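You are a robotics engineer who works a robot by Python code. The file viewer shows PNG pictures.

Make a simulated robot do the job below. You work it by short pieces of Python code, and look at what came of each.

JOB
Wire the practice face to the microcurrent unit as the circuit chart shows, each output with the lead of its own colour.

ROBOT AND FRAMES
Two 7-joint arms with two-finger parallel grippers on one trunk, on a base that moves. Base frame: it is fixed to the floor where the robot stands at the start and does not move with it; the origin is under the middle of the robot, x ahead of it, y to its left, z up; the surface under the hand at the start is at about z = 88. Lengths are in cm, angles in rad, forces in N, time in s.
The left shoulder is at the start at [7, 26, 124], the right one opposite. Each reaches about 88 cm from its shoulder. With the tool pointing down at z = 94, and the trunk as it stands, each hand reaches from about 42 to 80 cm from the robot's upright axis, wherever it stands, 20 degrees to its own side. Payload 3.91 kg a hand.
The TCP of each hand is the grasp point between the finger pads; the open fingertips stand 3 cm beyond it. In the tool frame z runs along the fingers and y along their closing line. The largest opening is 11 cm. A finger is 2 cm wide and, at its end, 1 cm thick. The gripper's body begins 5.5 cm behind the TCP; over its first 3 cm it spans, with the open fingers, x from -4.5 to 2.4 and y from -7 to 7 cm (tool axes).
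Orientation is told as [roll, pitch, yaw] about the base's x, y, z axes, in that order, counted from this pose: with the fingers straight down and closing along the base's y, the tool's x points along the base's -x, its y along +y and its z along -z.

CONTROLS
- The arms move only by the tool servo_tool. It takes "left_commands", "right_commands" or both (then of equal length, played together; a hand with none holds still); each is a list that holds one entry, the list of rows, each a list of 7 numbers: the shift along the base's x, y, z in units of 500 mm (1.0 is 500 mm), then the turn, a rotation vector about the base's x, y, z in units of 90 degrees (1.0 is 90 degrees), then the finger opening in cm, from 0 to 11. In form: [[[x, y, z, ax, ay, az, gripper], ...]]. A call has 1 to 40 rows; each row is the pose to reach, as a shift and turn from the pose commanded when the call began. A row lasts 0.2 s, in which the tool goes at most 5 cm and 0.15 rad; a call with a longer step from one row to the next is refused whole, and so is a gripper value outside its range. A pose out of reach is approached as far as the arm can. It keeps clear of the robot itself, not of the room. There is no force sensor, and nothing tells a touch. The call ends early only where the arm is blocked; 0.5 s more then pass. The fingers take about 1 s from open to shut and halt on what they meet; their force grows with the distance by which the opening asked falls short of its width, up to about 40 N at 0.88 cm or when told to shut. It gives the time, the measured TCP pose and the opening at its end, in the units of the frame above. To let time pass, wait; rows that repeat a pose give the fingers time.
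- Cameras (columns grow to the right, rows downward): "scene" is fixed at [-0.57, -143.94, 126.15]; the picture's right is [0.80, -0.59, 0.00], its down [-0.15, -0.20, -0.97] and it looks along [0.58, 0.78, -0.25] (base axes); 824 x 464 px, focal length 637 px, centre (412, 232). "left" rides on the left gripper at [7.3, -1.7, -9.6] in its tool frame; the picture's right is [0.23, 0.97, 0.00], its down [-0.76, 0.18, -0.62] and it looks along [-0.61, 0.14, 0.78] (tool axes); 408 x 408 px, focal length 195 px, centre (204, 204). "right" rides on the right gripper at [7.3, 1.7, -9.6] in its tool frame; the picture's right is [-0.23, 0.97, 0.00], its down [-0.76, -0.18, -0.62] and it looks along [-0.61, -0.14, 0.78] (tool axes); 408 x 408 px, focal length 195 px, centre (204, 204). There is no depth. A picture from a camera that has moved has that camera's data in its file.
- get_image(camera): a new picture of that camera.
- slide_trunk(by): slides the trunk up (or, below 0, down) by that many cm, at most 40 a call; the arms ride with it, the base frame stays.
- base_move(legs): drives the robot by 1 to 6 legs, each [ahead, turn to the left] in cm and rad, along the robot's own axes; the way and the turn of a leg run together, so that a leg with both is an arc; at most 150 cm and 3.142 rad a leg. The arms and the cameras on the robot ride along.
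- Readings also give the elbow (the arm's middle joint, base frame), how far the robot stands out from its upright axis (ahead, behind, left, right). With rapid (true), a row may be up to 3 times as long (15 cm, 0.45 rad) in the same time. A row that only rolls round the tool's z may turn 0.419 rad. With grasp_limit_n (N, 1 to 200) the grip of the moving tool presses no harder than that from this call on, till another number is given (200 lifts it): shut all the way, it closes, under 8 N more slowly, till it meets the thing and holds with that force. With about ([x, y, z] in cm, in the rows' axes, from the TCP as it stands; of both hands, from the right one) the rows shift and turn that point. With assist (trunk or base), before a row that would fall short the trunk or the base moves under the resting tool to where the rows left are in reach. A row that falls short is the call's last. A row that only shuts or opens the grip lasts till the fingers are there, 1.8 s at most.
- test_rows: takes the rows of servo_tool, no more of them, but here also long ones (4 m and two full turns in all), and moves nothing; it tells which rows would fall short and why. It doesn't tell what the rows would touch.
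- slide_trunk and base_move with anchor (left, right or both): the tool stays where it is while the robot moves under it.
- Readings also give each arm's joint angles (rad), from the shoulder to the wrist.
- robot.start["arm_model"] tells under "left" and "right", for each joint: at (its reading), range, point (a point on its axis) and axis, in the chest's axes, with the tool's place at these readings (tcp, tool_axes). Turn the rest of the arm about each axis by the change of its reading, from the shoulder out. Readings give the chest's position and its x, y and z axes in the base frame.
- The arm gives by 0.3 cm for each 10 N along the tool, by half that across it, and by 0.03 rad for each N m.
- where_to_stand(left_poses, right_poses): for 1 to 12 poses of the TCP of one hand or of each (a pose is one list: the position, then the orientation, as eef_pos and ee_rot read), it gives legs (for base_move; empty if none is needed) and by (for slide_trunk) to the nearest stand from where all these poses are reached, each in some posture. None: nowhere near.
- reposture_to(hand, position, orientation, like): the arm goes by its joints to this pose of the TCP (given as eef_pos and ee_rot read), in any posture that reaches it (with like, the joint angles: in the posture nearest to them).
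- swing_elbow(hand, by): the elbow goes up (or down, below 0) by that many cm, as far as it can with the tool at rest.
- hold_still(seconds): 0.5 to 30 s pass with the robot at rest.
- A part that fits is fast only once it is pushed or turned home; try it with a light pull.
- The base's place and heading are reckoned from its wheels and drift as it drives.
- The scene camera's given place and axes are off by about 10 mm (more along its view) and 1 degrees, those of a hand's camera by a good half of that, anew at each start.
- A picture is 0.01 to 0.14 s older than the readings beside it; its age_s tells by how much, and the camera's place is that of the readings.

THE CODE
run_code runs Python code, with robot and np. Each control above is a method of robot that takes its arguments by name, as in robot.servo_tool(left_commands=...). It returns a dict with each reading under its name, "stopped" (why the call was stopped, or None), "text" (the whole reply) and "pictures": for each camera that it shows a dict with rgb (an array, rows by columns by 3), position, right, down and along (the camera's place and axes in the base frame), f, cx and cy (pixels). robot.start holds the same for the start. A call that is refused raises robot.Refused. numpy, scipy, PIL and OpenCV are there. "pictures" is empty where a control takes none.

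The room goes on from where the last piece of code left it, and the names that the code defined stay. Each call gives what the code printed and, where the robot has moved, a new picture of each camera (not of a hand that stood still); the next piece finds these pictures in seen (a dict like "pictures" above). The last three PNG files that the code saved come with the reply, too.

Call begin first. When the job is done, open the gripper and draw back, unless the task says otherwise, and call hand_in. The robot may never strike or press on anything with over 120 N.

Request:
begin()

```text
The code runs in /workdir/runs/start0.
time_s: 0.0
left_eef_pos: [38.7, -3.05, 112.27]
left_ee_rot: [-0.001, 0.002, 0.001]
left_gripper_width: 10.99
left_joint angles: [2.262, -0.073, -1.848, 1.932, -1.002, 0.529, -2.649]
left_elbow: [36.57, 20.4, 147.4]
right_eef_pos: [39.12, -49.88, 114.61]
right_ee_rot: [0.0, -0.001, 0.001]
right_gripper_width: 10.99
right_joint angles: [-0.251, 2.21, 0.251, 2.018, -1.225, 0.524, 2.276]
right_elbow: [15.82, -55.99, 145.62]
trunk travel left (down, up): [-75.0, 19.0]
robot x, y, heading: [-0.21, -0.05, -0.004]
stands out: [44.5, 28.4, 32.3, 64.3]
chest position: [-0.05, -0.0, 124.09]
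chest axes: [[1.0, 0.0, -0.0001], [0.0, 1.0, 0.0002], [0.0001, -0.0002, 1.0]]
at 0 s; pictures: scene, right, left
```

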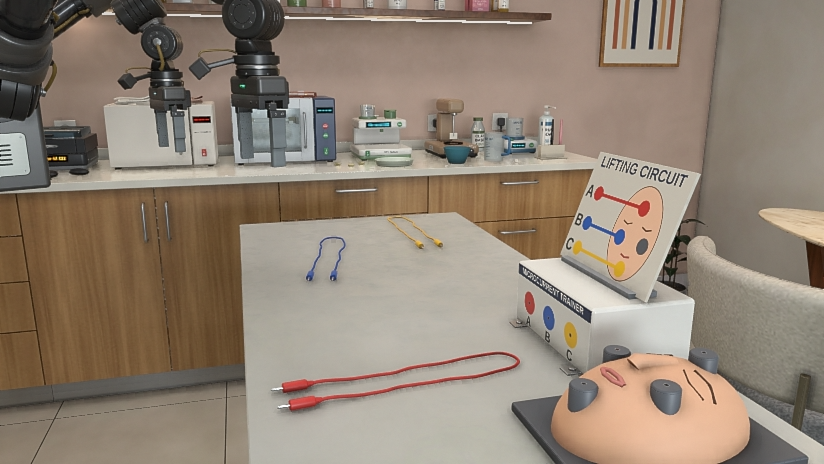

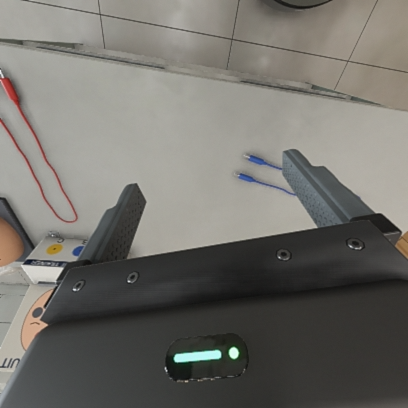

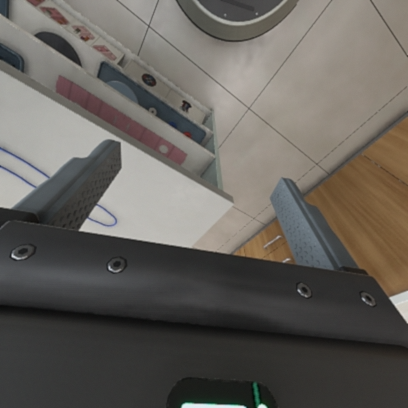

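```python
import numpy as np, cv2
from PIL import Image
print(robot.start.keys())
P=robot.start['pictures']
for k,v in P.items():
    print(k,{a:b for a,b in v.items() if a!='rgb'})
print(robot.start['arm_model'])
im=Image.fromarray(P['scene']['rgb'])
im.crop((490,130,824,464)).resize((1336,1336),Image.LANCZOS).save('s1.png')
im.crop((230,180,560,464)).resize((1320,1136),Image.LANCZOS).save('s2.png')
```

```text
dict_keys(['stopped', 'text', 'time_s', 'left_eef_pos', 'left_ee_rot', 'left_gripper_width', 'left_joint angles', 'left_elbow', 'right_eef_pos', 'right_ee_rot', 'right_gripper_width', 'right_joint angles', 'right_elbow', 'trunk travel left (down, up)', 'robot x, y, heading', 'stands out', 'chest position', 'chest axes', 'pictures', 'arm_model'])
scene {'position': array([  -0.57, -143.94,  126.15]), 'right': array([ 0.8048, -0.5936,  0.    ]), 'down': array([-0.1457, -0.1975, -0.9694]), 'along': array([ 0.5754,  0.7801, -0.2454]), 'f': 637.4, 'cx': 412.0, 'cy': 232.0, 'age_s': 0.091}
right {'position': array([ 31.84, -48.06, 124.33]), 'right': array([ 2.280e-01,  9.737e-01, -4.000e-04]), 'down': array([ 0.7612, -0.178 ,  0.6236]), 'along': array([ 0.6071, -0.1426, -0.7817]), 'f': 195.0, 'cx': 204.0, 'cy': 204.0, 'age_s': 0.034}
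left {'position': array([ 31.29,  -4.91, 121.95]), 'right': array([-2.256e-01,  9.742e-01, -7.000e-04]), 'down': array([0.7627, 0.177 , 0.6222]), 'along': array([ 0.6062,  0.1399, -0.7829]), 'f': 195.0, 'cx': 204.0, 'cy': 204.0, 'age_s': 0.041}
{'left': {'at': [2.26177, -0.0733, -1.84813, 1.93243, -1.00182, 0.52866, -2.64993], 'range': [[-1.15192, 2.96706], [-0.40143, 2.56563], [-2.56563, 2.56563], [0.03491, 2.51327], [-1.46608, 1.46608], [-2.00713, 2.00713], [-3.00197, 3.00197]], 'point': [[6.98, 18.81, 0.0], [6.98, 26.05, 0.0], [15.71, 25.22, 7.22], [36.43, 20.31, 23.27], [35.1, -1.18, 14.06], [38.54, -3.04, 7.37], [38.53, -3.04, 1.87]], 'axis': [[0.0, -1.0, 0.0002], [-0.6374, 0.0002, 0.7705], [-0.7684, 0.073, -0.6357], [0.6285, 0.2729, -0.7284], [-0.7613, 0.4077, -0.5042], [0.4729, 0.8811, -0.0016], [0.0009, 0.0013, 1.0]], 'slides': [False, False, False, False, False, False, False], 'tcp': [38.52, -3.06, -11.63], 'tool_axes': [[-1.0, 0.0009, 0.0009], [0.0008, 1.0, -0.0013], [-0.0009, -0.0013, -1.0]]}, 'right': {'at': [-0.25063, 2.20994, 0.25045, 2.0183, -1.22574, 0.52308, 2.27539], 'range': [[-1.15192, 2.96706], [-0.40143, 2.56563], [-2.56563, 2.56563], [0.03491, 2.51327], [-1.46608, 1.46608], [-2.00713, 2.00713], [-3.00197, 3.00197]], 'point': [[6.98, -18.75, 0.01], [6.98, -25.98, 0.01], [8.66, -35.09, 6.58], [15.64, -55.89, 21.74], [36.56, -46.78, 16.5], [39.08, -49.74, 9.79], [39.08, -49.75, 4.29]], 'axis': [[0.0, -1.0, 0.0002], [-0.9688, 0.0001, 0.2478], [0.1478, -0.8024, 0.5781], [-0.0475, 0.5781, 0.8146], [0.5607, -0.6594, 0.5007], [0.7618, 0.6478, -0.0001], [0.0008, -0.001, -1.0]], 'slides': [False, False, False, False, False, False, False], 'tcp': [39.09, -49.76, -9.21], 'tool_axes': [[-1.0, -0.0001, -0.0008], [-0.0001, 1.0, -0.001], [0.0008, -0.001, -1.0]]}}
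at 0 s; pictures: s1.png, s2.png
```

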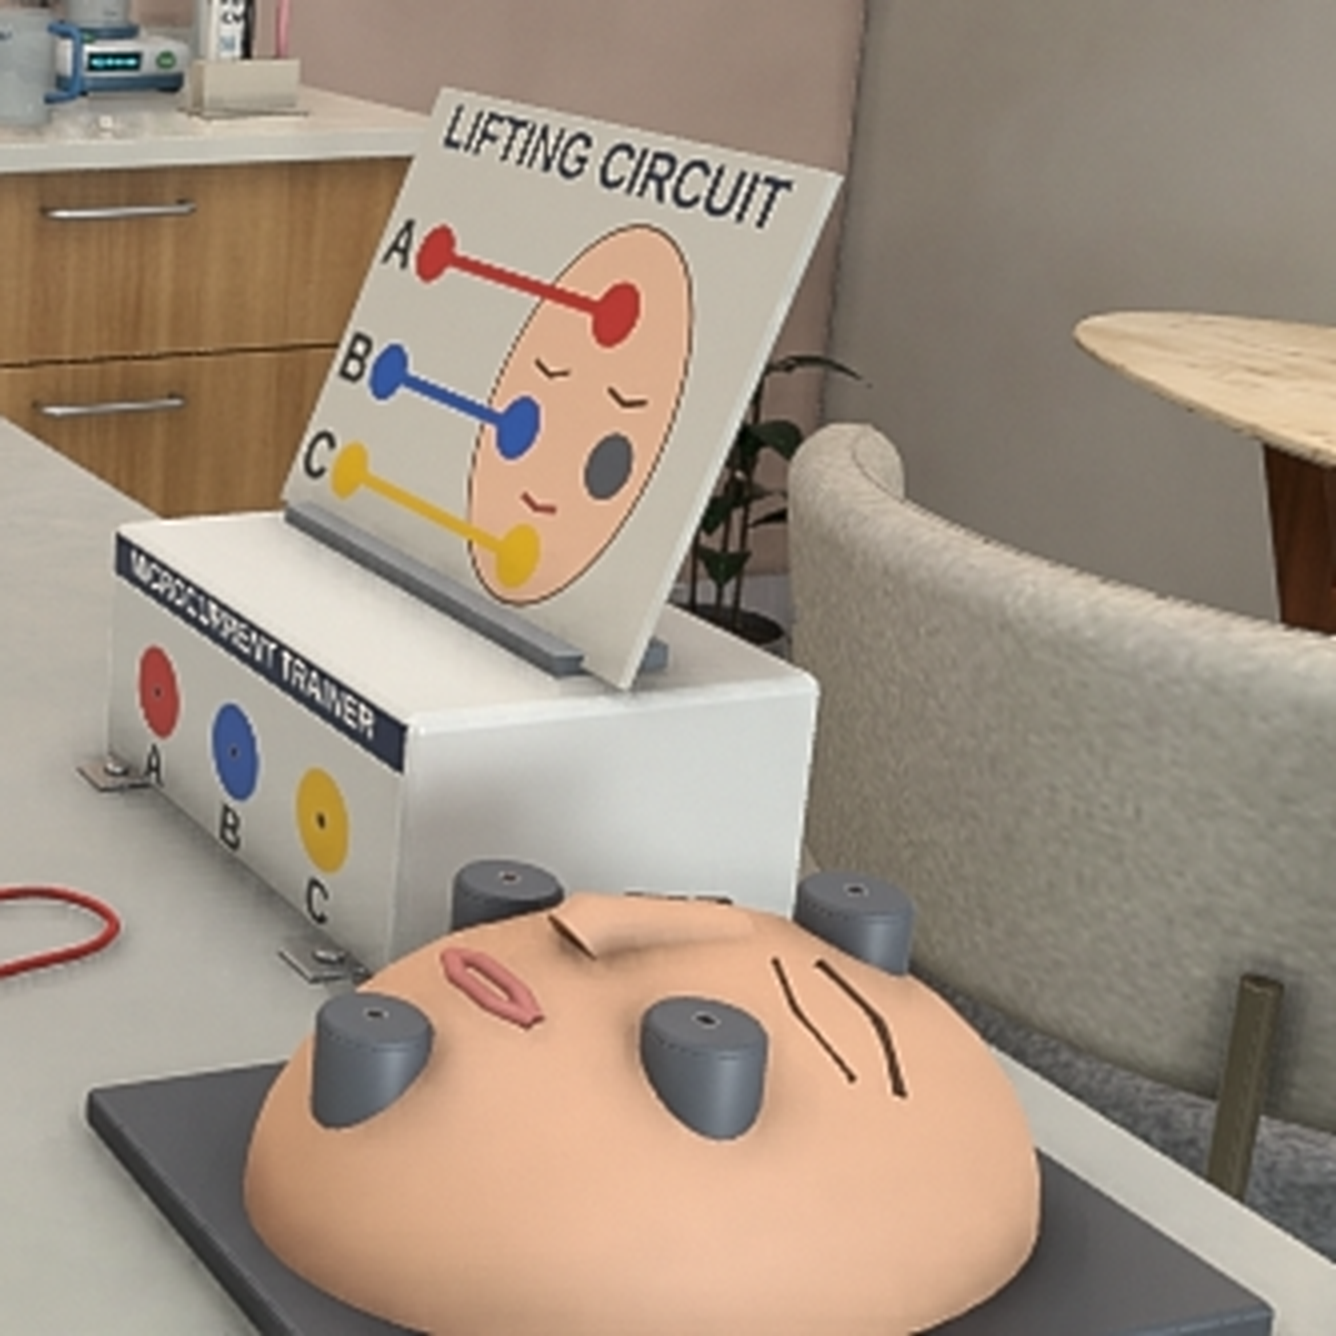

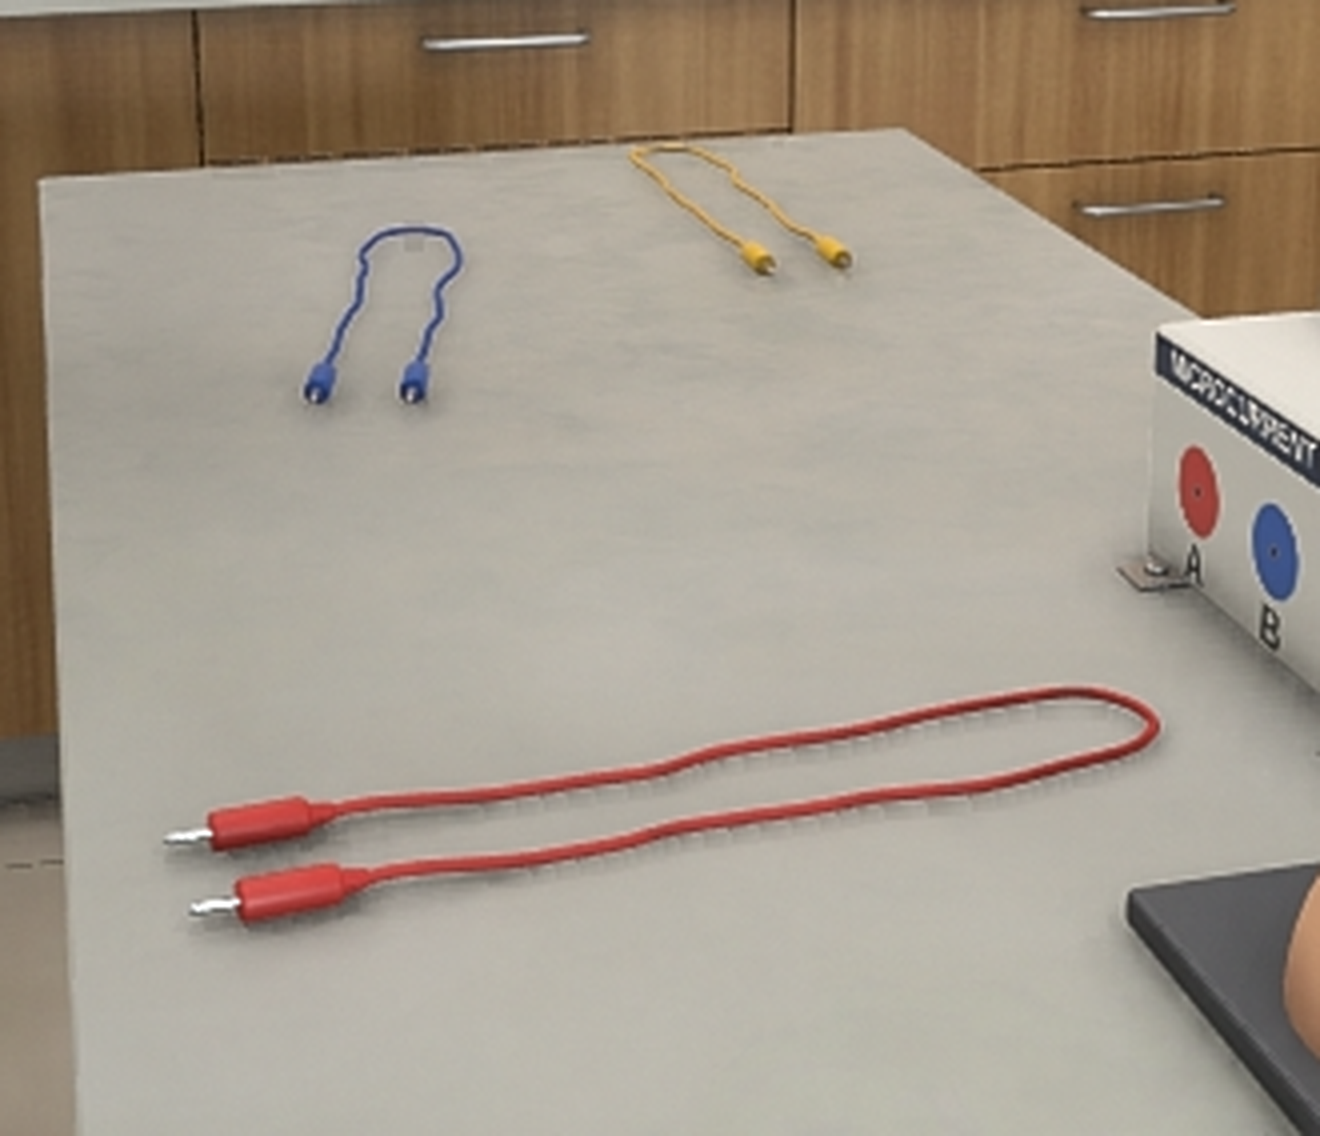

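```python
def ray(c,u,v):
    d=np.array(c['along'])+np.array(c['right'])*(u-c['cx'])/c['f']+np.array(c['down'])*(v-c['cy'])/c['f']
    return np.array(c['position'],float),d/np.linalg.norm(d)
def onz(c,u,v,z=88):
    o,d=ray(c,u,v); return o+d*(z-o[2])/d[2]
def proj(c,p):
    q=np.array(p,float)-c['position']; z=q@c['along']
    return np.array([c['cx']+c['f']*(q@c['right'])/z, c['cy']+c['f']*(q@c['down'])/z])
def tri(rs):
    A=np.zeros((3,3));b=np.zeros(3)
    for o,d in rs:
        M=np.eye(3)-np.outer(d,d);A+=M;b+=M@o
    p=np.linalg.solve(A,b)
    return p,[np.linalg.norm(np.cross(p-o,d)) for o,d in rs]
np.set_printoptions(precision=2,suppress=True,linewidth=150)
S=P['scene']
for n,(u,v) in dict(tabFL=(240,225),tabFR=(456,212),tabNL=(249,463),tabR=(823,447),red1tip=(271,390),red1back=(307,383),red2tip=(278,407),red2back=(315,400),redloop=(519,361),blue1=(309,279),blue2=(333,278),blueloop=(333,237),y1=(421,246),y2=(440,245),yloop=(397,217),unitFL=(517,323),unitFR=(586,376),plate=(512,410)).items():
    print(n,onz(S,u,v))
R=P['right']
for n,(u,v) in dict(blue1=(245,155),blue2=(236,174),redback=(16,101),redloop=(72,221),edge1=(0,45),edge2=(380,106)).items():
    print(n,onz(R,u,v))
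L=P['left']
for n,(u,v) in dict(corner=(233,203),edge=(0,70),e2=(193,246),loop=(114,222)).items():
    print(n,onz(L,u,v))
```

```text
tabFL [57.91  9.22 88.  ]
tabFR [112.21 -11.68  88.  ]
tabNL [ 19.68 -88.94  88.  ]
tabR [  69.09 -121.9    88.  ]
red1tip [ 27.81 -76.2   88.  ]
red1back [ 32.22 -77.2   88.  ]
red2tip [ 26.74 -80.5   88.  ]
red2back [ 31.   -81.61  88.  ]
redloop [ 58.26 -88.61  88.  ]
blue1 [ 51.75 -40.23  88.  ]
blue2 [ 55.7  -42.39  88.  ]
blueloop [ 70.98 -15.45  88.  ]
y1 [ 82.91 -34.17  88.  ]
y2 [ 86.87 -36.04  88.  ]
yloop [95.39 -7.04 88.  ]
unitFL [ 67.74 -78.92  88.  ]
unitFR [ 62.04 -96.83  88.  ]
plate [ 48.29 -97.24  88.  ]
blue1 [ 49.79 -43.92  88.  ]
blue2 [ 53.67 -46.22  88.  ]
redback [ 31.36 -80.35  88.  ]
redloop [ 57.78 -88.9   88.  ]
edge1 [ 24.74 -76.68  88.  ]
edge2 [ 46.11 -20.68  88.  ]
corner [55.85  7.35 88.  ]
edge [ 40.22 -33.    88.  ]
e2 [72.27  1.53 88.  ]
loop [ 67.84 -18.65  88.  ]
at 0 s; pictures: none, as the robot has not moved
```

```python
import time
from scipy.spatial.transform import Rotation as Rot
from scipy.optimize import least_squares
R0=np.diag([-1.,1,-1])
def rpy2R(r): return Rot.from_euler('xyz',r).as_matrix()@R0
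def R2rpy(R): return Rot.from_matrix(R@R0.T).as_euler('xyz')
AM=robot.start['arm_model']
def fk_chest(h,q,full=False):
    m=AM[h]; R=np.eye(3); t=np.zeros(3); pts=[]
    for i in range(7):
        a=np.array(m['axis'][i]);a/=np.linalg.norm(a); p=np.array(m['point'][i])
        pts.append(R@p+t)
        Ri=Rot.from_rotvec(a*(q[i]-m['at'][i])).as_matrix()
        t=t+R@(p-Ri@p); R=R@Ri
    tcp=R@np.array(m['tcp'])+t; Rt=R@np.array(m['tool_axes']).T
    return (tcp,Rt,np.array(pts)) if full else (tcp,Rt)
st=robot.start
for h in ('left','right'):
    p,Rt=fk_chest(h,st[h+'_joint angles']); print(p+st['chest position'],R2rpy(Rt))
    print(fk_chest(h,np.zeros(7),True))
print(st['text'])
print([m for m in dir(robot) if not m.startswith('_')])
```

```text
[ 38.48  -3.06 112.48] [-0.  0.  0.]
(array([  7.  ,  26.04, -87.81]), array([[-1., -0.,  0.],
       [-0.,  1., -0.],
       [-0., -0., -1.]]), array([[  6.98,  18.81,   0.  ],
       [  6.98,  26.05,  -0.  ],
       [  6.98,  26.05, -11.36],
       [ 10.09,  26.05, -37.85],
       [  6.99,  26.04, -61.06],
       [  6.98,  26.04, -68.81],
       [  6.99,  26.04, -74.31]]))
[ 39.06 -49.73 114.89] [ 0. -0. -0.]
(array([  7.  , -26.  , -87.79]), array([[-1.,  0.,  0.],
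       [ 0.,  1., -0.],
       [-0., -0., -1.]]), array([[  6.98, -18.75,   0.01],
       [  6.98, -25.98,   0.01],
       [  6.98, -25.99, -11.35],
       [ 10.09, -25.99, -37.83],
       [  7.  , -26.  , -61.04],
       [  6.99, -26.  , -68.79],
       [  7.  , -26.  , -74.29]]))
time_s: 0.0
left_eef_pos: [38.7, -3.05, 112.27]
left_ee_rot: [-0.001, 0.002, 0.001]
left_gripper_width: 10.99
left_joint angles: [2.262, -0.073, -1.848, 1.932, -1.002, 0.529, -2.649]
left_elbow: [36.57, 20.4, 147.4]
right_eef_pos: [39.12, -49.88, 114.61]
right_ee_rot: [0.0, -0.001, 0.001]
right_gripper_width: 10.99
right_joint angles: [-0.251, 2.21, 0.251, 2.018, -1.225, 0.524, 2.276]
right_elbow: [15.82, -55.99, 145.62]
trunk travel left (down, up): [-75.0, 19.0]
robot x, y, heading: [-0.21, -0.05, -0.004]
stands out: [44.5, 28.4, 32.3, 64.3]
chest position: [-0.05, -0.0, 124.09]
chest axes: [[1.0, 0.0, -0.0001], [0.0, 1.0, 0.0002], [0.0001, -0.0002, 1.0]]
['Refused', 'start']
at 0 s; pictures: none, as the robot has not moved
```

```python
last=robot.start
cmd={}; grip={'left':11.0,'right':11.0}
def sync(r=None,hands=('left','right')):
    r=r or last
    for h in hands: cmd[h]=(np.array(r[h+'_eef_pos'],float),rpy2R(r[h+'_ee_rot']))
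sync()
def meas(h,r=None):
    r=r or last
    return np.array(r[h+'_eef_pos'],float),rpy2R(r[h+'_ee_rot'])
def mkrows(h,poses):
    p0,Rr=cmd[h]
    return [[*((p-p0)/50.),*(Rot.from_matrix(R@Rr.T).as_rotvec()/(np.pi/2)),float(g)] for p,R,g in poses]
def interp(a,b,g,step=3.0,astep=0.12,about=None,n=None):
    (p0,Ra),(p1,Rb)=a,b
    rv=Rot.from_matrix(Rb@Ra.T).as_rotvec()
    off=np.zeros(3) if about is None else np.array(about,float)
    c0=p0+Ra@off;c1=p1+Rb@off
    if n is None: n=max(1,int(np.ceil(max((np.linalg.norm(c1-c0)+np.linalg.norm(rv)*np.linalg.norm(off))/step,np.linalg.norm(rv)/astep))))
    out=[]
    for i in range(1,n+1):
        s=i/n; R=Rot.from_rotvec(rv*s).as_matrix()@Ra
        out.append((c0+(c1-c0)*s-R@off,R,g))
    return out
def play(h,poses,verbose=True,**kw):
    global last
    i=0
    while i<len(poses):
        # keep each call's total turn below pi
        ch=[]
        for ps in poses[i:i+40]:
            if ch and Rot.from_matrix(ps[1]@cmd[h][1].T).magnitude()>2.8: break
            ch.append(ps)
        r=robot.servo_tool(**{h+'_commands':[[[float(x) for x in row] for row in mkrows(h,ch)]]},**kw)
        last=r; i+=len(ch)
        cmd[h]=(ch[-1][0].copy(),ch[-1][1].copy()); grip[h]=ch[-1][2]
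        pm,Rm=meas(h)
        if r['stopped'] or np.linalg.norm(pm-cmd[h][0])>1.0:
            print('!! stopped:',r['stopped'],'|',r['text'][:600]); return False
    if verbose: stat(h)
    return True
def stat(h):
    pm,Rm=meas(h)
    print(h,'t',last['time_s'],'pos',pm,'err',pm-cmd[h][0],'rerr',np.round(Rot.from_matrix(Rm@cmd[h][1].T).as_rotvec()*1000,0),'w',last[h+'_gripper_width'],'q',np.array(last[h+'_joint angles']),'elb',np.array(last[h+'_elbow']))
def path(h,wps,g=None,step=3.0,astep=0.12,about=None):
    g=grip[h] if g is None else g
    a=cmd[h];out=[]
    for p,R in wps:
        b=(np.array(a[0] if p is None else p,float),a[1] if R is None else R)
        out+=interp(a,b,g,step,astep,about);a=b
    return out
def move(h,p=None,R=None,g=None,step=3.0,astep=0.12,about=None,**kw):
    return play(h,path(h,[(p,R)],g,step,astep,about),**kw)
def test(h,poses):
    if len(poses)>40: poses=[poses[int(round(i))] for i in np.linspace(0,len(poses)-1,40)]
    r=robot.test_rows(**{h+'_commands':[[[float(x) for x in row] for row in mkrows(h,poses)]]})
    print(r['text'][:900]); return r
def snap(cam):
    r=robot.get_image(camera=cam); c=dict(r['pictures'][cam]); c['reading']={k:v for k,v in r.items() if k not in('pictures',)}
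    return c
def show(c,name,box=None,scale=3):
    im=Image.fromarray(c['rgb'] if isinstance(c,dict) else c)
    if box: im=im.crop(box)
    im.resize((int(im.width*scale),int(im.height*scale)),Image.BICUBIC).save(name)
ps=path('right',[(None,rpy2R([-0.6,0.45,0]))])
test('right',ps)
```

```text
right hand would fall short: row 7 (row 7: joint 2, 5 at its end (1 is at the shoulder); short by 0.2 cm and 0.14 rad; another posture of the arm reaches the last pose; with assist the robot looks for a place from which the rows are in reach)
at 0 s; pictures: scene
```

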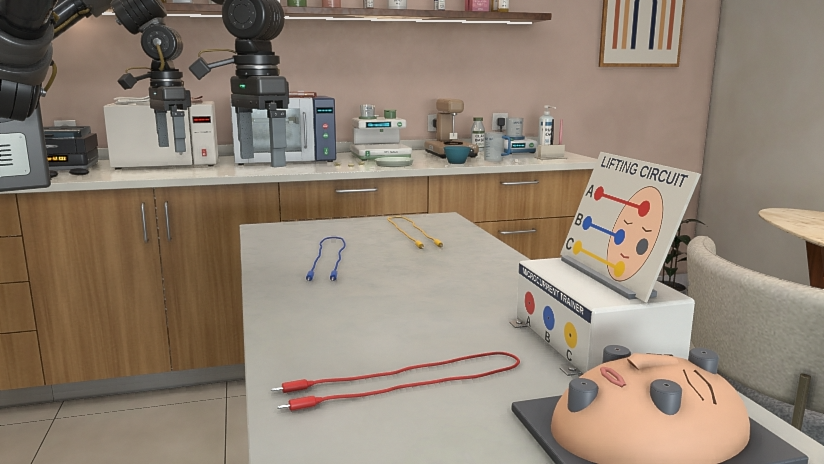

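```python
ps=path('right',[(None,rpy2R([-0.6,0.15,0]))])
r=test('right',ps); print(r.keys())
if 'fall short' not in r['text'] or 'no row' in r['text']:
    play('right',ps)
    c=snap('right'); show(c,'a.png')
```

```text
every row is in reach
dict_keys(['stopped', 'text', 'every row is in reach', 'pictures'])
right t 1.9 pos [ 39.13 -49.91 114.62] err [ 0.01 -0.03  0.01] rerr [-4. -4.  5.] w 10.99 q [-0.54  2.57  0.35  2.17 -1.38  0.28  2.55] elb [ 26.15 -45.63 150.44]
at 2 s; pictures: scene, right, a.png
```

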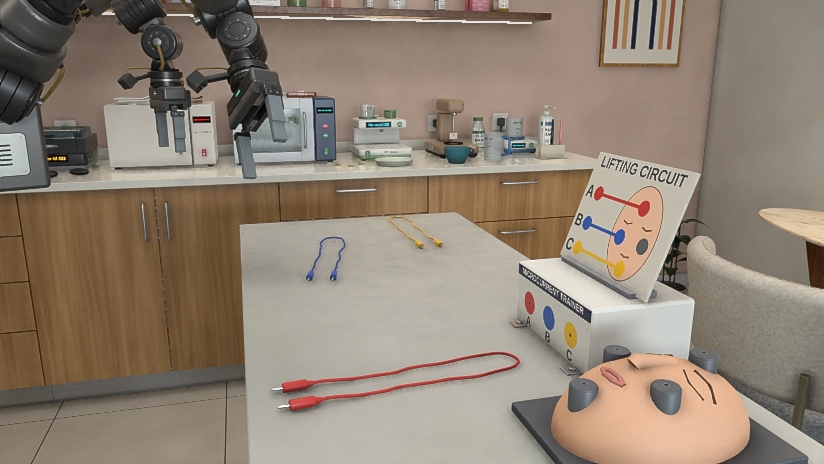

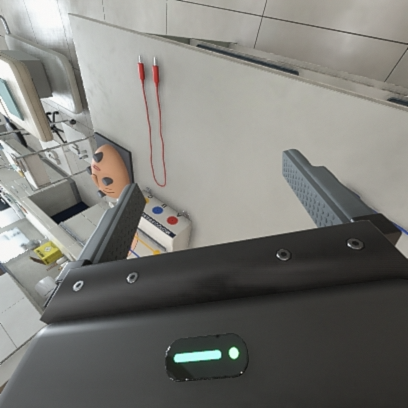

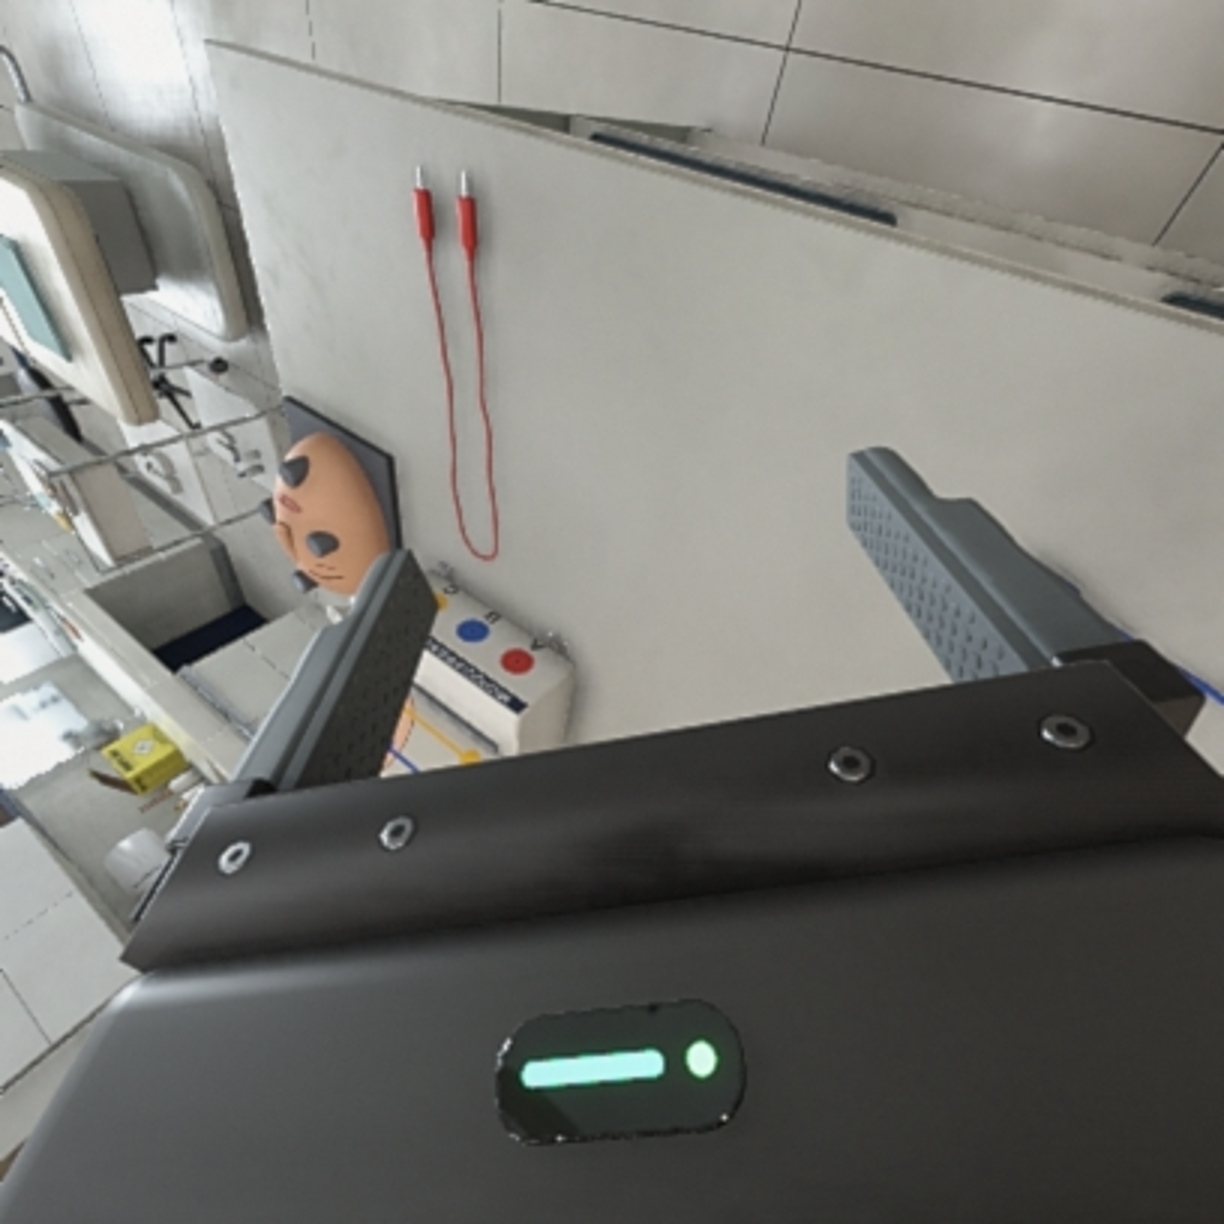

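```python
for z in (0,10,20,30):
    print(z,[np.linalg.norm(onz(L,u,v,z)[:2]).round(1) for u,v in [(235,41),(190,20),(285,18)]])
A_T=-0.371
def RT(a=None):
    a=A_T if a is None else a
    return np.array([[np.cos(a),-np.sin(a),0],[np.sin(a),np.cos(a),0],[0,0,1]])
def T2B(p): return RT()@np.array(p,float)
def B2T(p): return RT().T@np.array(p,float)
rc=c
pts=dict(A=((529.5,303),(517/3,661/3)),B=((548.5,318),(473/3,631/3)),chin=((584,383.5),(290/3,458/3)),cheekL=((617.5,349.5),(315/3,537/3)),fore=((703.5,352.5),(298/3,581/3)),red1=((271,390),(465/3,172/3)),red2=((278,407),(420/3,167/3)))
for n,(s,r_) in pts.items():
    p,e=tri([ray(S,*s),ray(rc,*r_)]); print(n,p,B2T(p),np.round(e,2))
for u,v in [(700/3,130/3),(500/3,105/3),(1000/3,200/3)]:
    print([B2T(onz(rc,u,v,z)) for z in (0,30,60)])
for u,v in [(207/3,42/3),(800/3,215/3)]: print(B2T(onz(rc,u,v,88)))
show(L,'a.png',(0,0,408,270),3)
```

```text
0 [np.float64(26.5), np.float64(26.4), np.float64(30.9)]
10 [np.float64(26.7), np.float64(26.6), np.float64(29.1)]
20 [np.float64(26.9), np.float64(26.9), np.float64(27.6)]
30 [np.float64(27.1), np.float64(27.3), np.float64(26.3)]
A [ 66.21 -82.67  92.72] [ 91.68 -53.04  92.72] [0.07 0.07]
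B [ 64.04 -88.35  92.75] [ 91.71 -59.12  92.75] [0.02 0.02]
chin [  46.7  -107.61   95.46] [ 82.54 -83.36  95.46] [0.88 0.88]
cheekL [  54.5  -106.06   96.75] [ 89.24 -79.09  96.75] [0.45 0.45]
fore [  60.4  -112.57   97.61] [ 97.1  -83.01  97.61] [0. 0.]
red1 [ 27.03 -78.26  89.16] [ 53.56 -63.14  89.16] [0.08 0.08]
red2 [ 26.   -82.48  89.19] [ 54.13 -67.44  89.19] [0.1 0.1]
[array([ 54.51, -95.37,   0.  ]), array([ 52.52, -78.94,  30.  ]), array([ 50.52, -62.52,  60.  ])]
[array([  58.94, -145.16,    0.  ]), array([  55.86, -116.56,   30.  ]), array([ 52.79, -87.96,  60.  ])]
[array([ 53.53, -42.03,   0.  ]), array([ 51.78, -38.65,  30.  ]), array([ 50.03, -35.26,  60.  ])]
[ 51.16 -93.67  88.  ]
[ 50.88 -40.54  88.  ]
at 2 s; pictures: a.png
```

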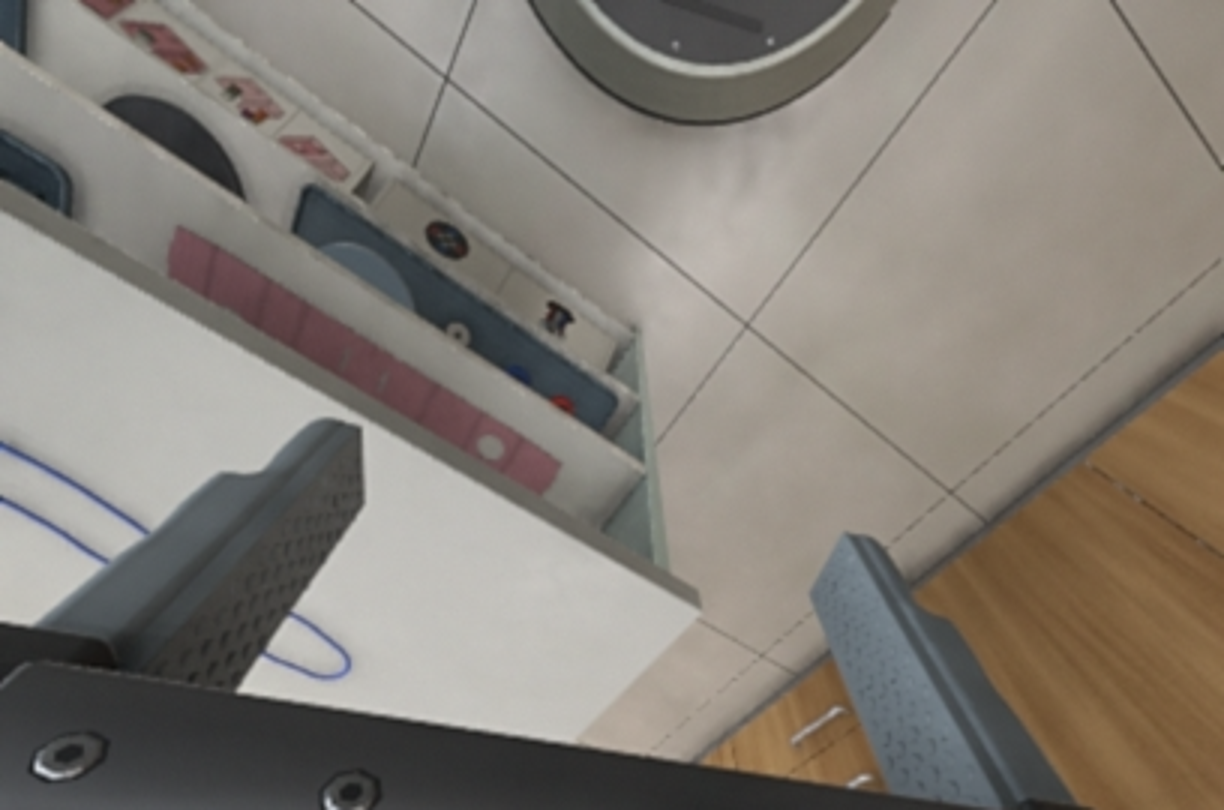

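```python
def rodr(a,t):
    K=np.array([[0,-a[2],a[1]],[a[2],0,-a[0]],[-a[1],a[0],0]]);return np.eye(3)+np.sin(t)*K+(1-np.cos(t))*K@K
MOD={h:dict(ax=np.array(AM[h]['axis'])/np.linalg.norm(AM[h]['axis'],axis=1)[:,None],pt=np.array(AM[h]['point']),at=np.array(AM[h]['at']),rg=np.array(AM[h]['range']),tcp=np.array(AM[h]['tcp']),Rt=Rot.from_matrix(np.array(AM[h]['tool_axes']).T).as_matrix()) for h in AM}
def fkj(h,q):
    m=MOD[h];R=np.eye(3);t=np.zeros(3);ps=[];as_=[]
    for i in range(7):
        ps.append(R@m['pt'][i]+t);as_.append(R@m['ax'][i])
        Ri=rodr(m['ax'][i],q[i]-m['at'][i]);t=t+R@(m['pt'][i]-Ri@m['pt'][i]);R=R@Ri
    p=R@m['tcp']+t;ps=np.array(ps);as_=np.array(as_)
    J=np.vstack([np.cross(as_,p-ps).T/30,as_.T])
    return p,R@m['Rt'],J,ps
def ik(h,p,R,q0,it=60,null=0.1):
    m=MOD[h];q=np.array(q0,float);lo,hi=m['rg'].T
    for k in range(it):
        pc,Rc,J,ps=fkj(h,q)
        e=np.r_[(p-pc)/30,Rot.from_matrix(R@Rc.T).as_rotvec()]
        n=np.linalg.norm(e)
        if n>0.5:e*=0.5/n
        Ji=J.T@np.linalg.inv(J@J.T+1e-3*np.eye(6))
        dq=Ji@e
        if k<it-10:
            g=np.exp(-(q-lo)*4)-np.exp(-(hi-q)*4)
            dq+=null*(np.eye(7)-Ji@J)@g*3
        q=np.clip(q+dq,lo,hi)
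    return q,n,np.minimum(q-lo,hi-q).min(),ps
def chestT(stand):
    x,y,a,z=stand
    return np.array([x,y,z]),RT(a)
rng=np.random.default_rng(0)
def ikall(h,p,R,stand,n=10):
    o,Rc=chestT(stand);pl=Rc.T@(p-o);Rl=Rc.T@R;out=[]
    lo,hi=MOD[h]['rg'].T
    for k in range(n):
        q,e,mg,ps=ik(h,pl,Rl,lo+(hi-lo)*rng.uniform(.1,.9,7))
        if e<2e-3: out.append((mg,q,Rc@ps[3]+o))
    out.sort(key=lambda x:-x[0]);res=[]
    for o_ in out:
        if all(np.abs(o_[1]-r[1]).max()>0.6 for r in res):res.append(o_)
    return res
UP=np.array([0,0,1.])
def toolR(d,s,tau):
    # d: pin direction, s: finger direction at zero tilt (perp. to d)
    d=np.array(d,float);d/=np.linalg.norm(d);s=np.array(s,float);s-=d*(s@d);s/=np.linalg.norm(s)
    z=np.cos(tau)*s+np.sin(tau)*d;x=-(np.cos(tau)*d-np.sin(tau)*s)
    return np.c_[x,np.cross(z,x),z]
def az(a): return np.array([np.cos(a),np.sin(a),0])
tau=np.radians(15)
def gp(g,R): return np.array(g,float)-2.4*R[:,2],R
tasks=dict(
 yel=gp([94,-2,88.6],toolR([0,-1,0],-UP,tau)),
 blue=gp([63,-20,88.6],toolR([-.2,-1,0],-UP,tau)),
 red=gp([57,-65,88.6],toolR([-1,0,0],-UP,tau)),
 A=gp([90,-53,92.7],toolR([1,0,0],-UP,tau)),
 C=gp([90,-65,92.7],toolR([1,0,0],-UP,tau)),
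 chin=gp([82.5,-83,97.3],toolR(-UP,[1,0,0],tau)),
 cheek=gp([89,-79,98.5],toolR(-UP,[1,-.5,0],tau)),
 fore=gp([97,-83,99.3],toolR(-UP,[1,1,0],tau)))
t0=time.time()
for stand in [(20,-55,0,118),(20,-45,-0.35,118)]:
  print(stand)
  for n,(p,R) in tasks.items():
    for h in ('left','right'):
        for mg,q,el in ikall(h,p,R,stand,8)[:2]: print('  ',n,h,round(mg,2),q,el)
print(time.time()-t0)
```

```text
(20, -55, 0, 118)
   blue left 0.34 [ 1.87  1.06 -2.06  2.04 -1.13  0.22  0.77] [ 47.35   2.73 122.82]
   blue left 0.27 [ 2.02 -0.09  2.3   2.05  1.03  0.24  1.15] [ 62.   -30.22 132.62]
   red left 0.12 [ 1.84 -0.29 -1.97  1.57 -1.01  0.5   0.33] [ 61.55 -42.37 126.17]
   red right 0.43 [ 1.88  0.21 -2.06  2.08 -1.    0.32  0.25] [ 63.23 -86.24 128.02]
   A left 0.21 [ 1.75 -0.19 -2.04  0.73 -1.2   0.27  2.56] [ 63.27 -38.94 123.03]
   A left 0.12 [ 1.02 -0.28 -0.45  1.03  0.43 -1.85  0.09] [ 59.1  -40.68 101.5 ]
   A right 0.05 [ 1.05 -0.35 -0.25  0.93 -0.28 -1.79  0.7 ] [ 59.11 -67.32 103.07]
   A right 0.04 [ 1.06 -0.36 -0.45  0.9   0.45 -1.78  0.12] [ 58.89 -66.42 103.46]
   C right 0.29 [ 1.77  0.04 -2.    1.   -1.17  0.18  2.58] [ 64.39 -79.87 124.45]
   C right 0.08 [ 0.94 -0.16 -0.3   1.23  0.19 -1.93  0.16] [ 58.77 -73.94  98.47]
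   chin right 0.35 [ 0.94  0.92 -1.45  2.16  0.69 -1.13 -2.29] [  47.67 -109.19  103.26]
   chin right 0.34 [ 0.5   0.75 -0.78  2.17  0.41 -1.1  -2.5 ] [  42.85 -105.1    93.36]
   cheek left 0.19 [ 1.27 -0.22 -1.59  1.15  0.02 -0.92 -1.7 ] [ 61.64 -40.1  107.22]
   cheek right 0.28 [ 1.35  0.55 -1.76  1.83  0.28 -1.72 -1.57] [ 59.89 -98.14 109.99]
   cheek right 0.17 [ 0.55 -0.23 -0.34  1.75  1.23 -0.66  2.39] [ 48.58 -71.25  88.33]
   fore right 0.85 [ 1.42  0.84 -1.72  1.26 -0.01  0.34 -1.69] [  54.06 -107.2   113.45]
   fore right 0.77 [ 1.02  0.73 -0.75  1.19 -0.69  0.21 -2.2 ] [  53.46 -104.54  104.39]
(20, -45, -0.35, 118)
   yel left 0.17 [ 1.17  0.78  0.77  0.27 -1.16 -1.83 -0.99] [ 67.88  -4.79 110.02]
   yel left 0.01 [ 1.71  0.82 -2.56  0.51 -1.05  1.06  0.24] [ 70.06  -7.26 119.17]
   blue left 0.1 [-0.55  2.01  0.1   2.42 -0.73  0.02  1.1 ] [ 57.69   5.36 130.2 ]
   blue left 0.09 [2.08 0.14 2.22 2.42 0.93 0.03 0.95] [ 69.42 -27.1  134.52]
   red left 0.28 [ 1.82 -0.12 -1.99  1.61 -0.97  0.46  0.56] [ 67.09 -42.4  125.97]
   red right 0.43 [ 1.9   0.02 -2.1   1.81 -1.04  0.46 -0.18] [ 52.44 -82.66 128.66]
   A left 0.12 [ 1.76  0.17 -1.91  1.12 -1.31  0.05  2.88] [ 71.75 -32.36 124.12]
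   C left 0.16 [ 1.22 -0.24 -0.13  0.64 -0.92 -1.71  1.52] [ 65.65 -43.85 108.29]
   C left 0.14 [ 1.1  -0.26 -0.42  0.87  0.35 -1.79  0.46] [ 63.28 -44.71 104.04]
   C right 0.01 [ 1.19 -0.4  -0.17  0.62 -0.21 -1.58  0.29] [ 54.21 -69.11 108.1 ]
   chin right 0.72 [ 0.73  0.51 -0.75  1.79 -0.22 -0.78 -2.19] [ 34.96 -95.73  94.15]
   cheek left 0.38 [ 1.35 -0.02 -1.65  1.22 -0.09 -1.12 -1.44] [ 68.75 -39.21 109.6 ]
   cheek right 0.69 [ 1.24  0.28 -1.55  1.5   0.24 -1.32 -1.78] [ 48.14 -91.05 106.12]
   cheek right 0.62 [ 1.52  0.22 -1.79  1.46 -0.63 -1.26 -0.74] [ 51.09 -89.6  115.37]
10.820281267166138
at 2 s; pictures: none, as the robot has not moved
```

```python
def lookR(z,camdir):
    z=np.array(z,float);z/=np.linalg.norm(z);x=np.array(camdir,float);x-=z*(x@z);x/=np.linalg.norm(x)
    return np.c_[x,np.cross(z,x),z]
def standB():
    cp=last['chest position'];ax=np.array(last['chest axes'])
    return (cp[0],cp[1],np.arctan2(ax[0][1],ax[0][0]),cp[2])
def repost(h,p,R,like=None):
    global last
    kw={} if like is None else dict(like=[float(x) for x in like])
    last=robot.reposture_to(hand=h,position=[float(x) for x in p],orientation=[float(x) for x in R2rpy(R)],**kw)
    if last['stopped']: print('!!',last['stopped'])
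    cmd[h]=(np.array(p,float),R.copy()); stat(h)
p=np.array([32,-58,120.]);Rr=lookR([-0.1,-0.9,-0.45],[0,0,1])
for s_ in ikall('right',p,Rr,standB(),12): print(s_)
Rr2=lookR([-0.1,-0.6,-0.8],[-1,0,0])
for s_ in ikall('right',p,Rr2,standB(),12): print(2,s_)
```

```text
(np.float64(0.09314765061185826), array([ 1.36, -0.29,  0.84,  2.42,  1.14, -0.08,  1.16]), array([ 43.41, -17.31, 118.35]))
2 (np.float64(0.039989636880419344), array([-0.18,  2.53, -0.01,  2.24, -1.33,  0.21,  2.38]), array([ 15.45, -47.87, 153.91]))
at 2 s; pictures: none, as the robot has not moved
```

```python
ps=path('right',[([38,-56,116],rpy2R([0,0,0])),(None,rpy2R([0,0,1.6])),(None,rpy2R([0,0,3.14])),(None,Rot.from_rotvec([-0.15,0.15,0]).as_matrix()@rpy2R([0,0,3.14]))],astep=0.14)
r=test('right',ps)
if 'every row' in r['text']:
    play('right',ps); c=snap('right'); show(c,'a.png',(0,0,408,280))
```

```text
every row is in reach
right t 8.9 pos [ 38.16 -55.98 116.11] err [0.16 0.02 0.11] rerr [-4. -0.  6.] w 10.99 q [-0.3   2.4   0.04  1.87 -1.21  0.59 -1.06] elb [ 18.33 -51.7  149.92]
at 9 s; pictures: scene, right, a.png
```

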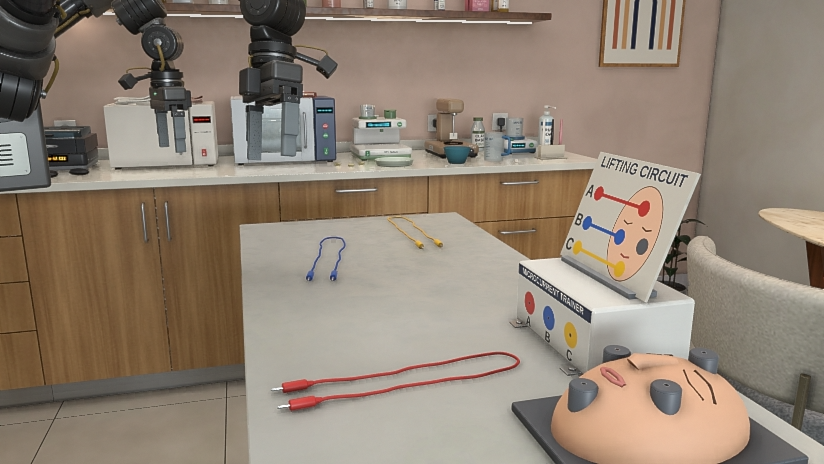

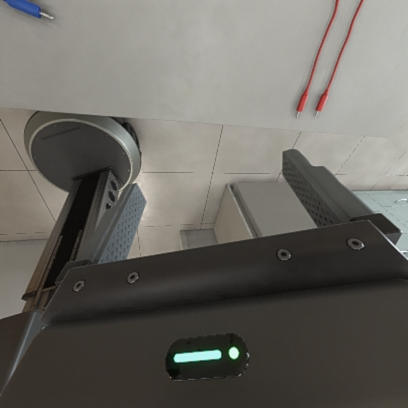

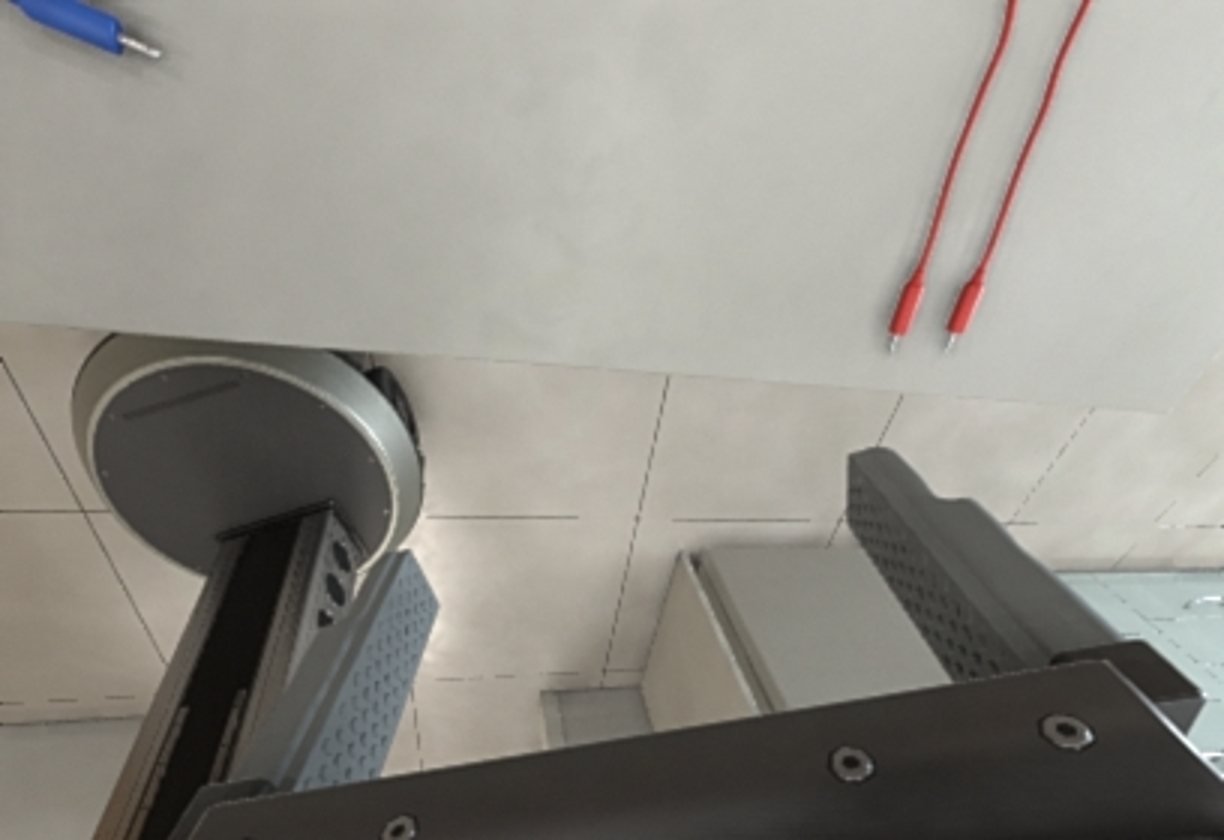

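```python
for u,v in [(683,552),(860,545),(640,687),(541,690),(1200,570),(100,720)]:
    p=onz(c,u/3,v/3,0); print(p,B2T(p))
for u,v in [(0,322),(600,370),(1165,412),(160,55),(892,352),(950,352)]:
    p=onz(c,u/3,v/3,88); print(p,B2T(p))
print(last['stands out'])
```

```text
[-66.09 -76.08   0.  ] [-34.01 -94.87   0.  ]
[ -83.72 -129.81    0.  ] [ -30.96 -151.33    0.  ]
[-122.34  -52.89   -0.  ] [-94.84 -93.65  -0.  ]
[-108.48  -20.43    0.  ] [-93.7  -58.37   0.  ]
[-148.81 -268.5    -0.  ] [ -41.34 -304.19   -0.  ]
[-65.17 100.76   0.  ] [-97.26  70.27   0.  ]
[ 41.73 -29.69  88.  ] [ 49.65 -12.54  88.  ]
[ 30.43 -58.74  88.  ] [ 49.66 -43.72  88.  ]
[  13.46 -103.1    88.  ] [ 49.92 -91.2   88.  ]
[ 48.58 -43.91  88.  ] [ 61.2  -23.31  88.  ]
[ 25.78 -78.38  88.  ] [ 52.45 -63.7   88.  ]
[ 24.51 -82.7   88.  ] [ 52.82 -68.18  88.  ]
[49.7, 28.4, 32.3, 62.9]
at 9 s; pictures: none, as the robot has not moved
```

```python
ps=path('right',[([46,-32,116],rpy2R([0,0,1.6]))],astep=0.14)
r=test('right',ps)
if 'every row' in r['text']: play('right',ps)
ps=path('left',[([46,25,116],rpy2R([0,0,-0.0]))],astep=0.14)
r=test('left',ps)
if 'every row' in r['text']: play('left',ps)
print(last['stands out'])
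```

```text
every row is in reach
right t 12.0 pos [ 45.81 -31.88 116.11] err [-0.19  0.12  0.11] rerr [-5. -1.  1.] w 10.99 q [-0.63  2.48  0.79  2.04 -1.15  0.57  1.18] elb [ 27.22 -47.15 148.11]
left hand would fall short: row 8, 9, 10 (row 8: joint 3, 7 at its end (1 is at the shoulder); short by 1.1 cm and 0.0 rad; another posture of the arm reaches the last pose; with assist the robot looks for a place from which the rows are in reach)
[52.9, 28.4, 32.3, 55.5]
at 12 s; pictures: scene, right
```

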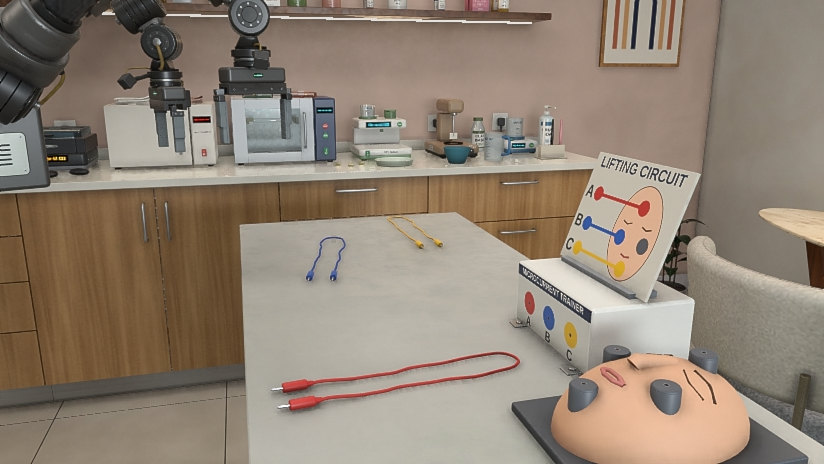

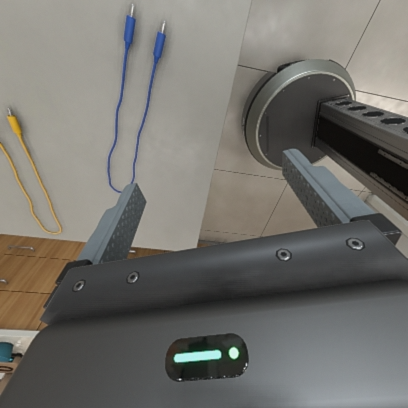

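```python
ps=path('left',[([46,22,116],rpy2R([0,0,0.9]))],astep=0.14)
for s_ in ikall('left',np.array([46,26,116.]),rpy2R([0,0,-1.6]),standB(),10): print(s_)
repost('left',[46,26,116],rpy2R([0,0,-1.6]),like=last['right_joint angles'])
print(last['stands out'])
```

```text
Traceback (most recent call last):
  File "code12", line 4, in <module>
    repost('left',[46,26,116],rpy2R([0,0,-1.6]),like=last['right_joint angles'])
    ~~~~~~^^^^^^^^^^^^^^^^^^^^^^^^^^^^^^^^^^^^^^^^^^^^^^^^^^^^^^^^^^^^^^^^^^^^^^
  File "code8", line 11, in repost
    last=robot.reposture_to(hand=h,position=[float(x) for x in p],orientation=[float(x) for x in R2rpy(R)],**kw)
Refused: it found no way there; nothing moved
at 12 s; pictures: scene
```

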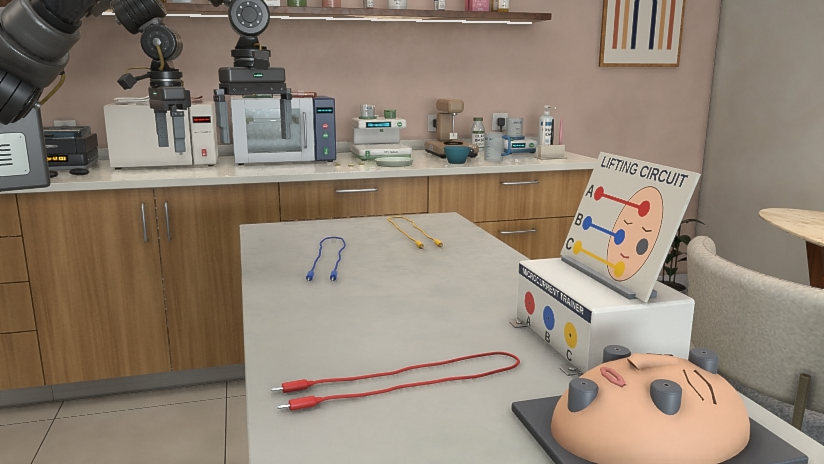

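```python
for z in (110,):
  for s_ in ikall('left',np.array([46,16,z*1.]),rpy2R([0,0,-1.6]),standB(),14): print(s_)
try:
    repost('left',[46,16,110],rpy2R([0,0,-1.6]),like=[2.1,0.3,-2.0,2.0,-1.1,0.4,1.2])
except robot.Refused as e: print(e)
print(last['stands out'])
```

```text
(np.float64(0.4070381457004244), array([ 2.23,  0.36, -2.09,  2.05, -1.06,  0.43,  1.6 ]), array([ 36.57,  36.86, 145.13]))
left t 17.0 pos [ 45.98  15.95 109.9 ] err [-0.02 -0.05 -0.1 ] rerr [-0. -3. -4.] w 10.99 q [ 2.14  0.4  -1.94  2.04 -1.21  0.4   1.59] elb [ 37.79  38.14 142.45]
[53.0, 28.4, 45.2, 55.4]
at 17 s; pictures: scene, left
```

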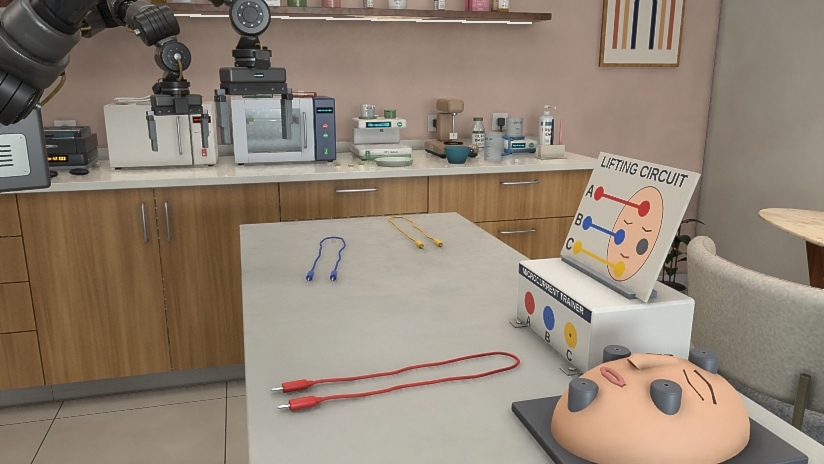

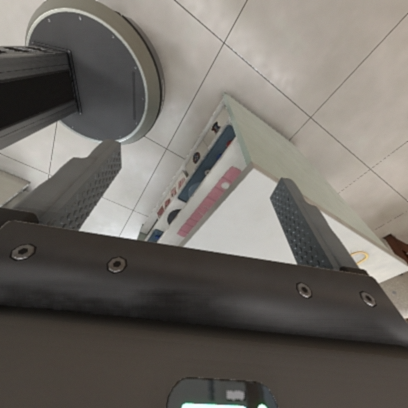

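```python
def base(legs,**kw):
    global last
    last=robot.base_move(legs=[[float(a),float(b)] for a,b in legs],**kw); sync()
    x,y,a=last['robot x, y, heading']; print('base',last['stopped'],B2T([x,y,0]),round(a-A_T,3),last['stands out'])
x,y,a=last['robot x, y, heading']
tg=T2B([15,-55,0]); d=tg[:2]-[x,y]; hd=np.arctan2(d[1],d[0])
print(hd,np.linalg.norm(d))
base([[0,hd-a],[np.linalg.norm(d),0],[0,A_T-hd]])
print(last['text'])
```

```text
-1.6719680447999479 56.93745254034386
base None [ 16.37 -53.81   0.  ] 0.033 [53.0, 28.4, 45.2, 55.4]
time_s: 27.6
left_eef_pos: [44.44, -56.67, 109.99]
left_ee_rot: [0.0, 0.001, -1.944]
left_gripper_width: 10.99
left_joint angles: [2.142, 0.401, -1.941, 2.044, -1.211, 0.405, 1.585]
left_elbow: [44.05, -32.92, 142.37]
right_eef_pos: [28.32, -101.69, 116.15]
right_ee_rot: [0.001, 0.003, 1.259]
right_gripper_width: 10.99
right_joint angles: [-0.627, 2.487, 0.785, 2.03, -1.148, 0.576, 1.176]
right_elbow: [5.5, -110.08, 147.8]
trunk travel left (down, up): [-74.9, 19.1]
robot x, y, heading: [-4.25, -56.09, -0.338]
stands out: [53.0, 28.4, 45.2, 55.4]
chest position: [-4.29, -56.33, 123.93]
chest axes: [[0.9424, -0.3346, -0.0002], [0.3346, 0.9424, 0.0004], [0.0001, -0.0005, 1.0]]
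at 28 s; pictures: scene, right, left
```

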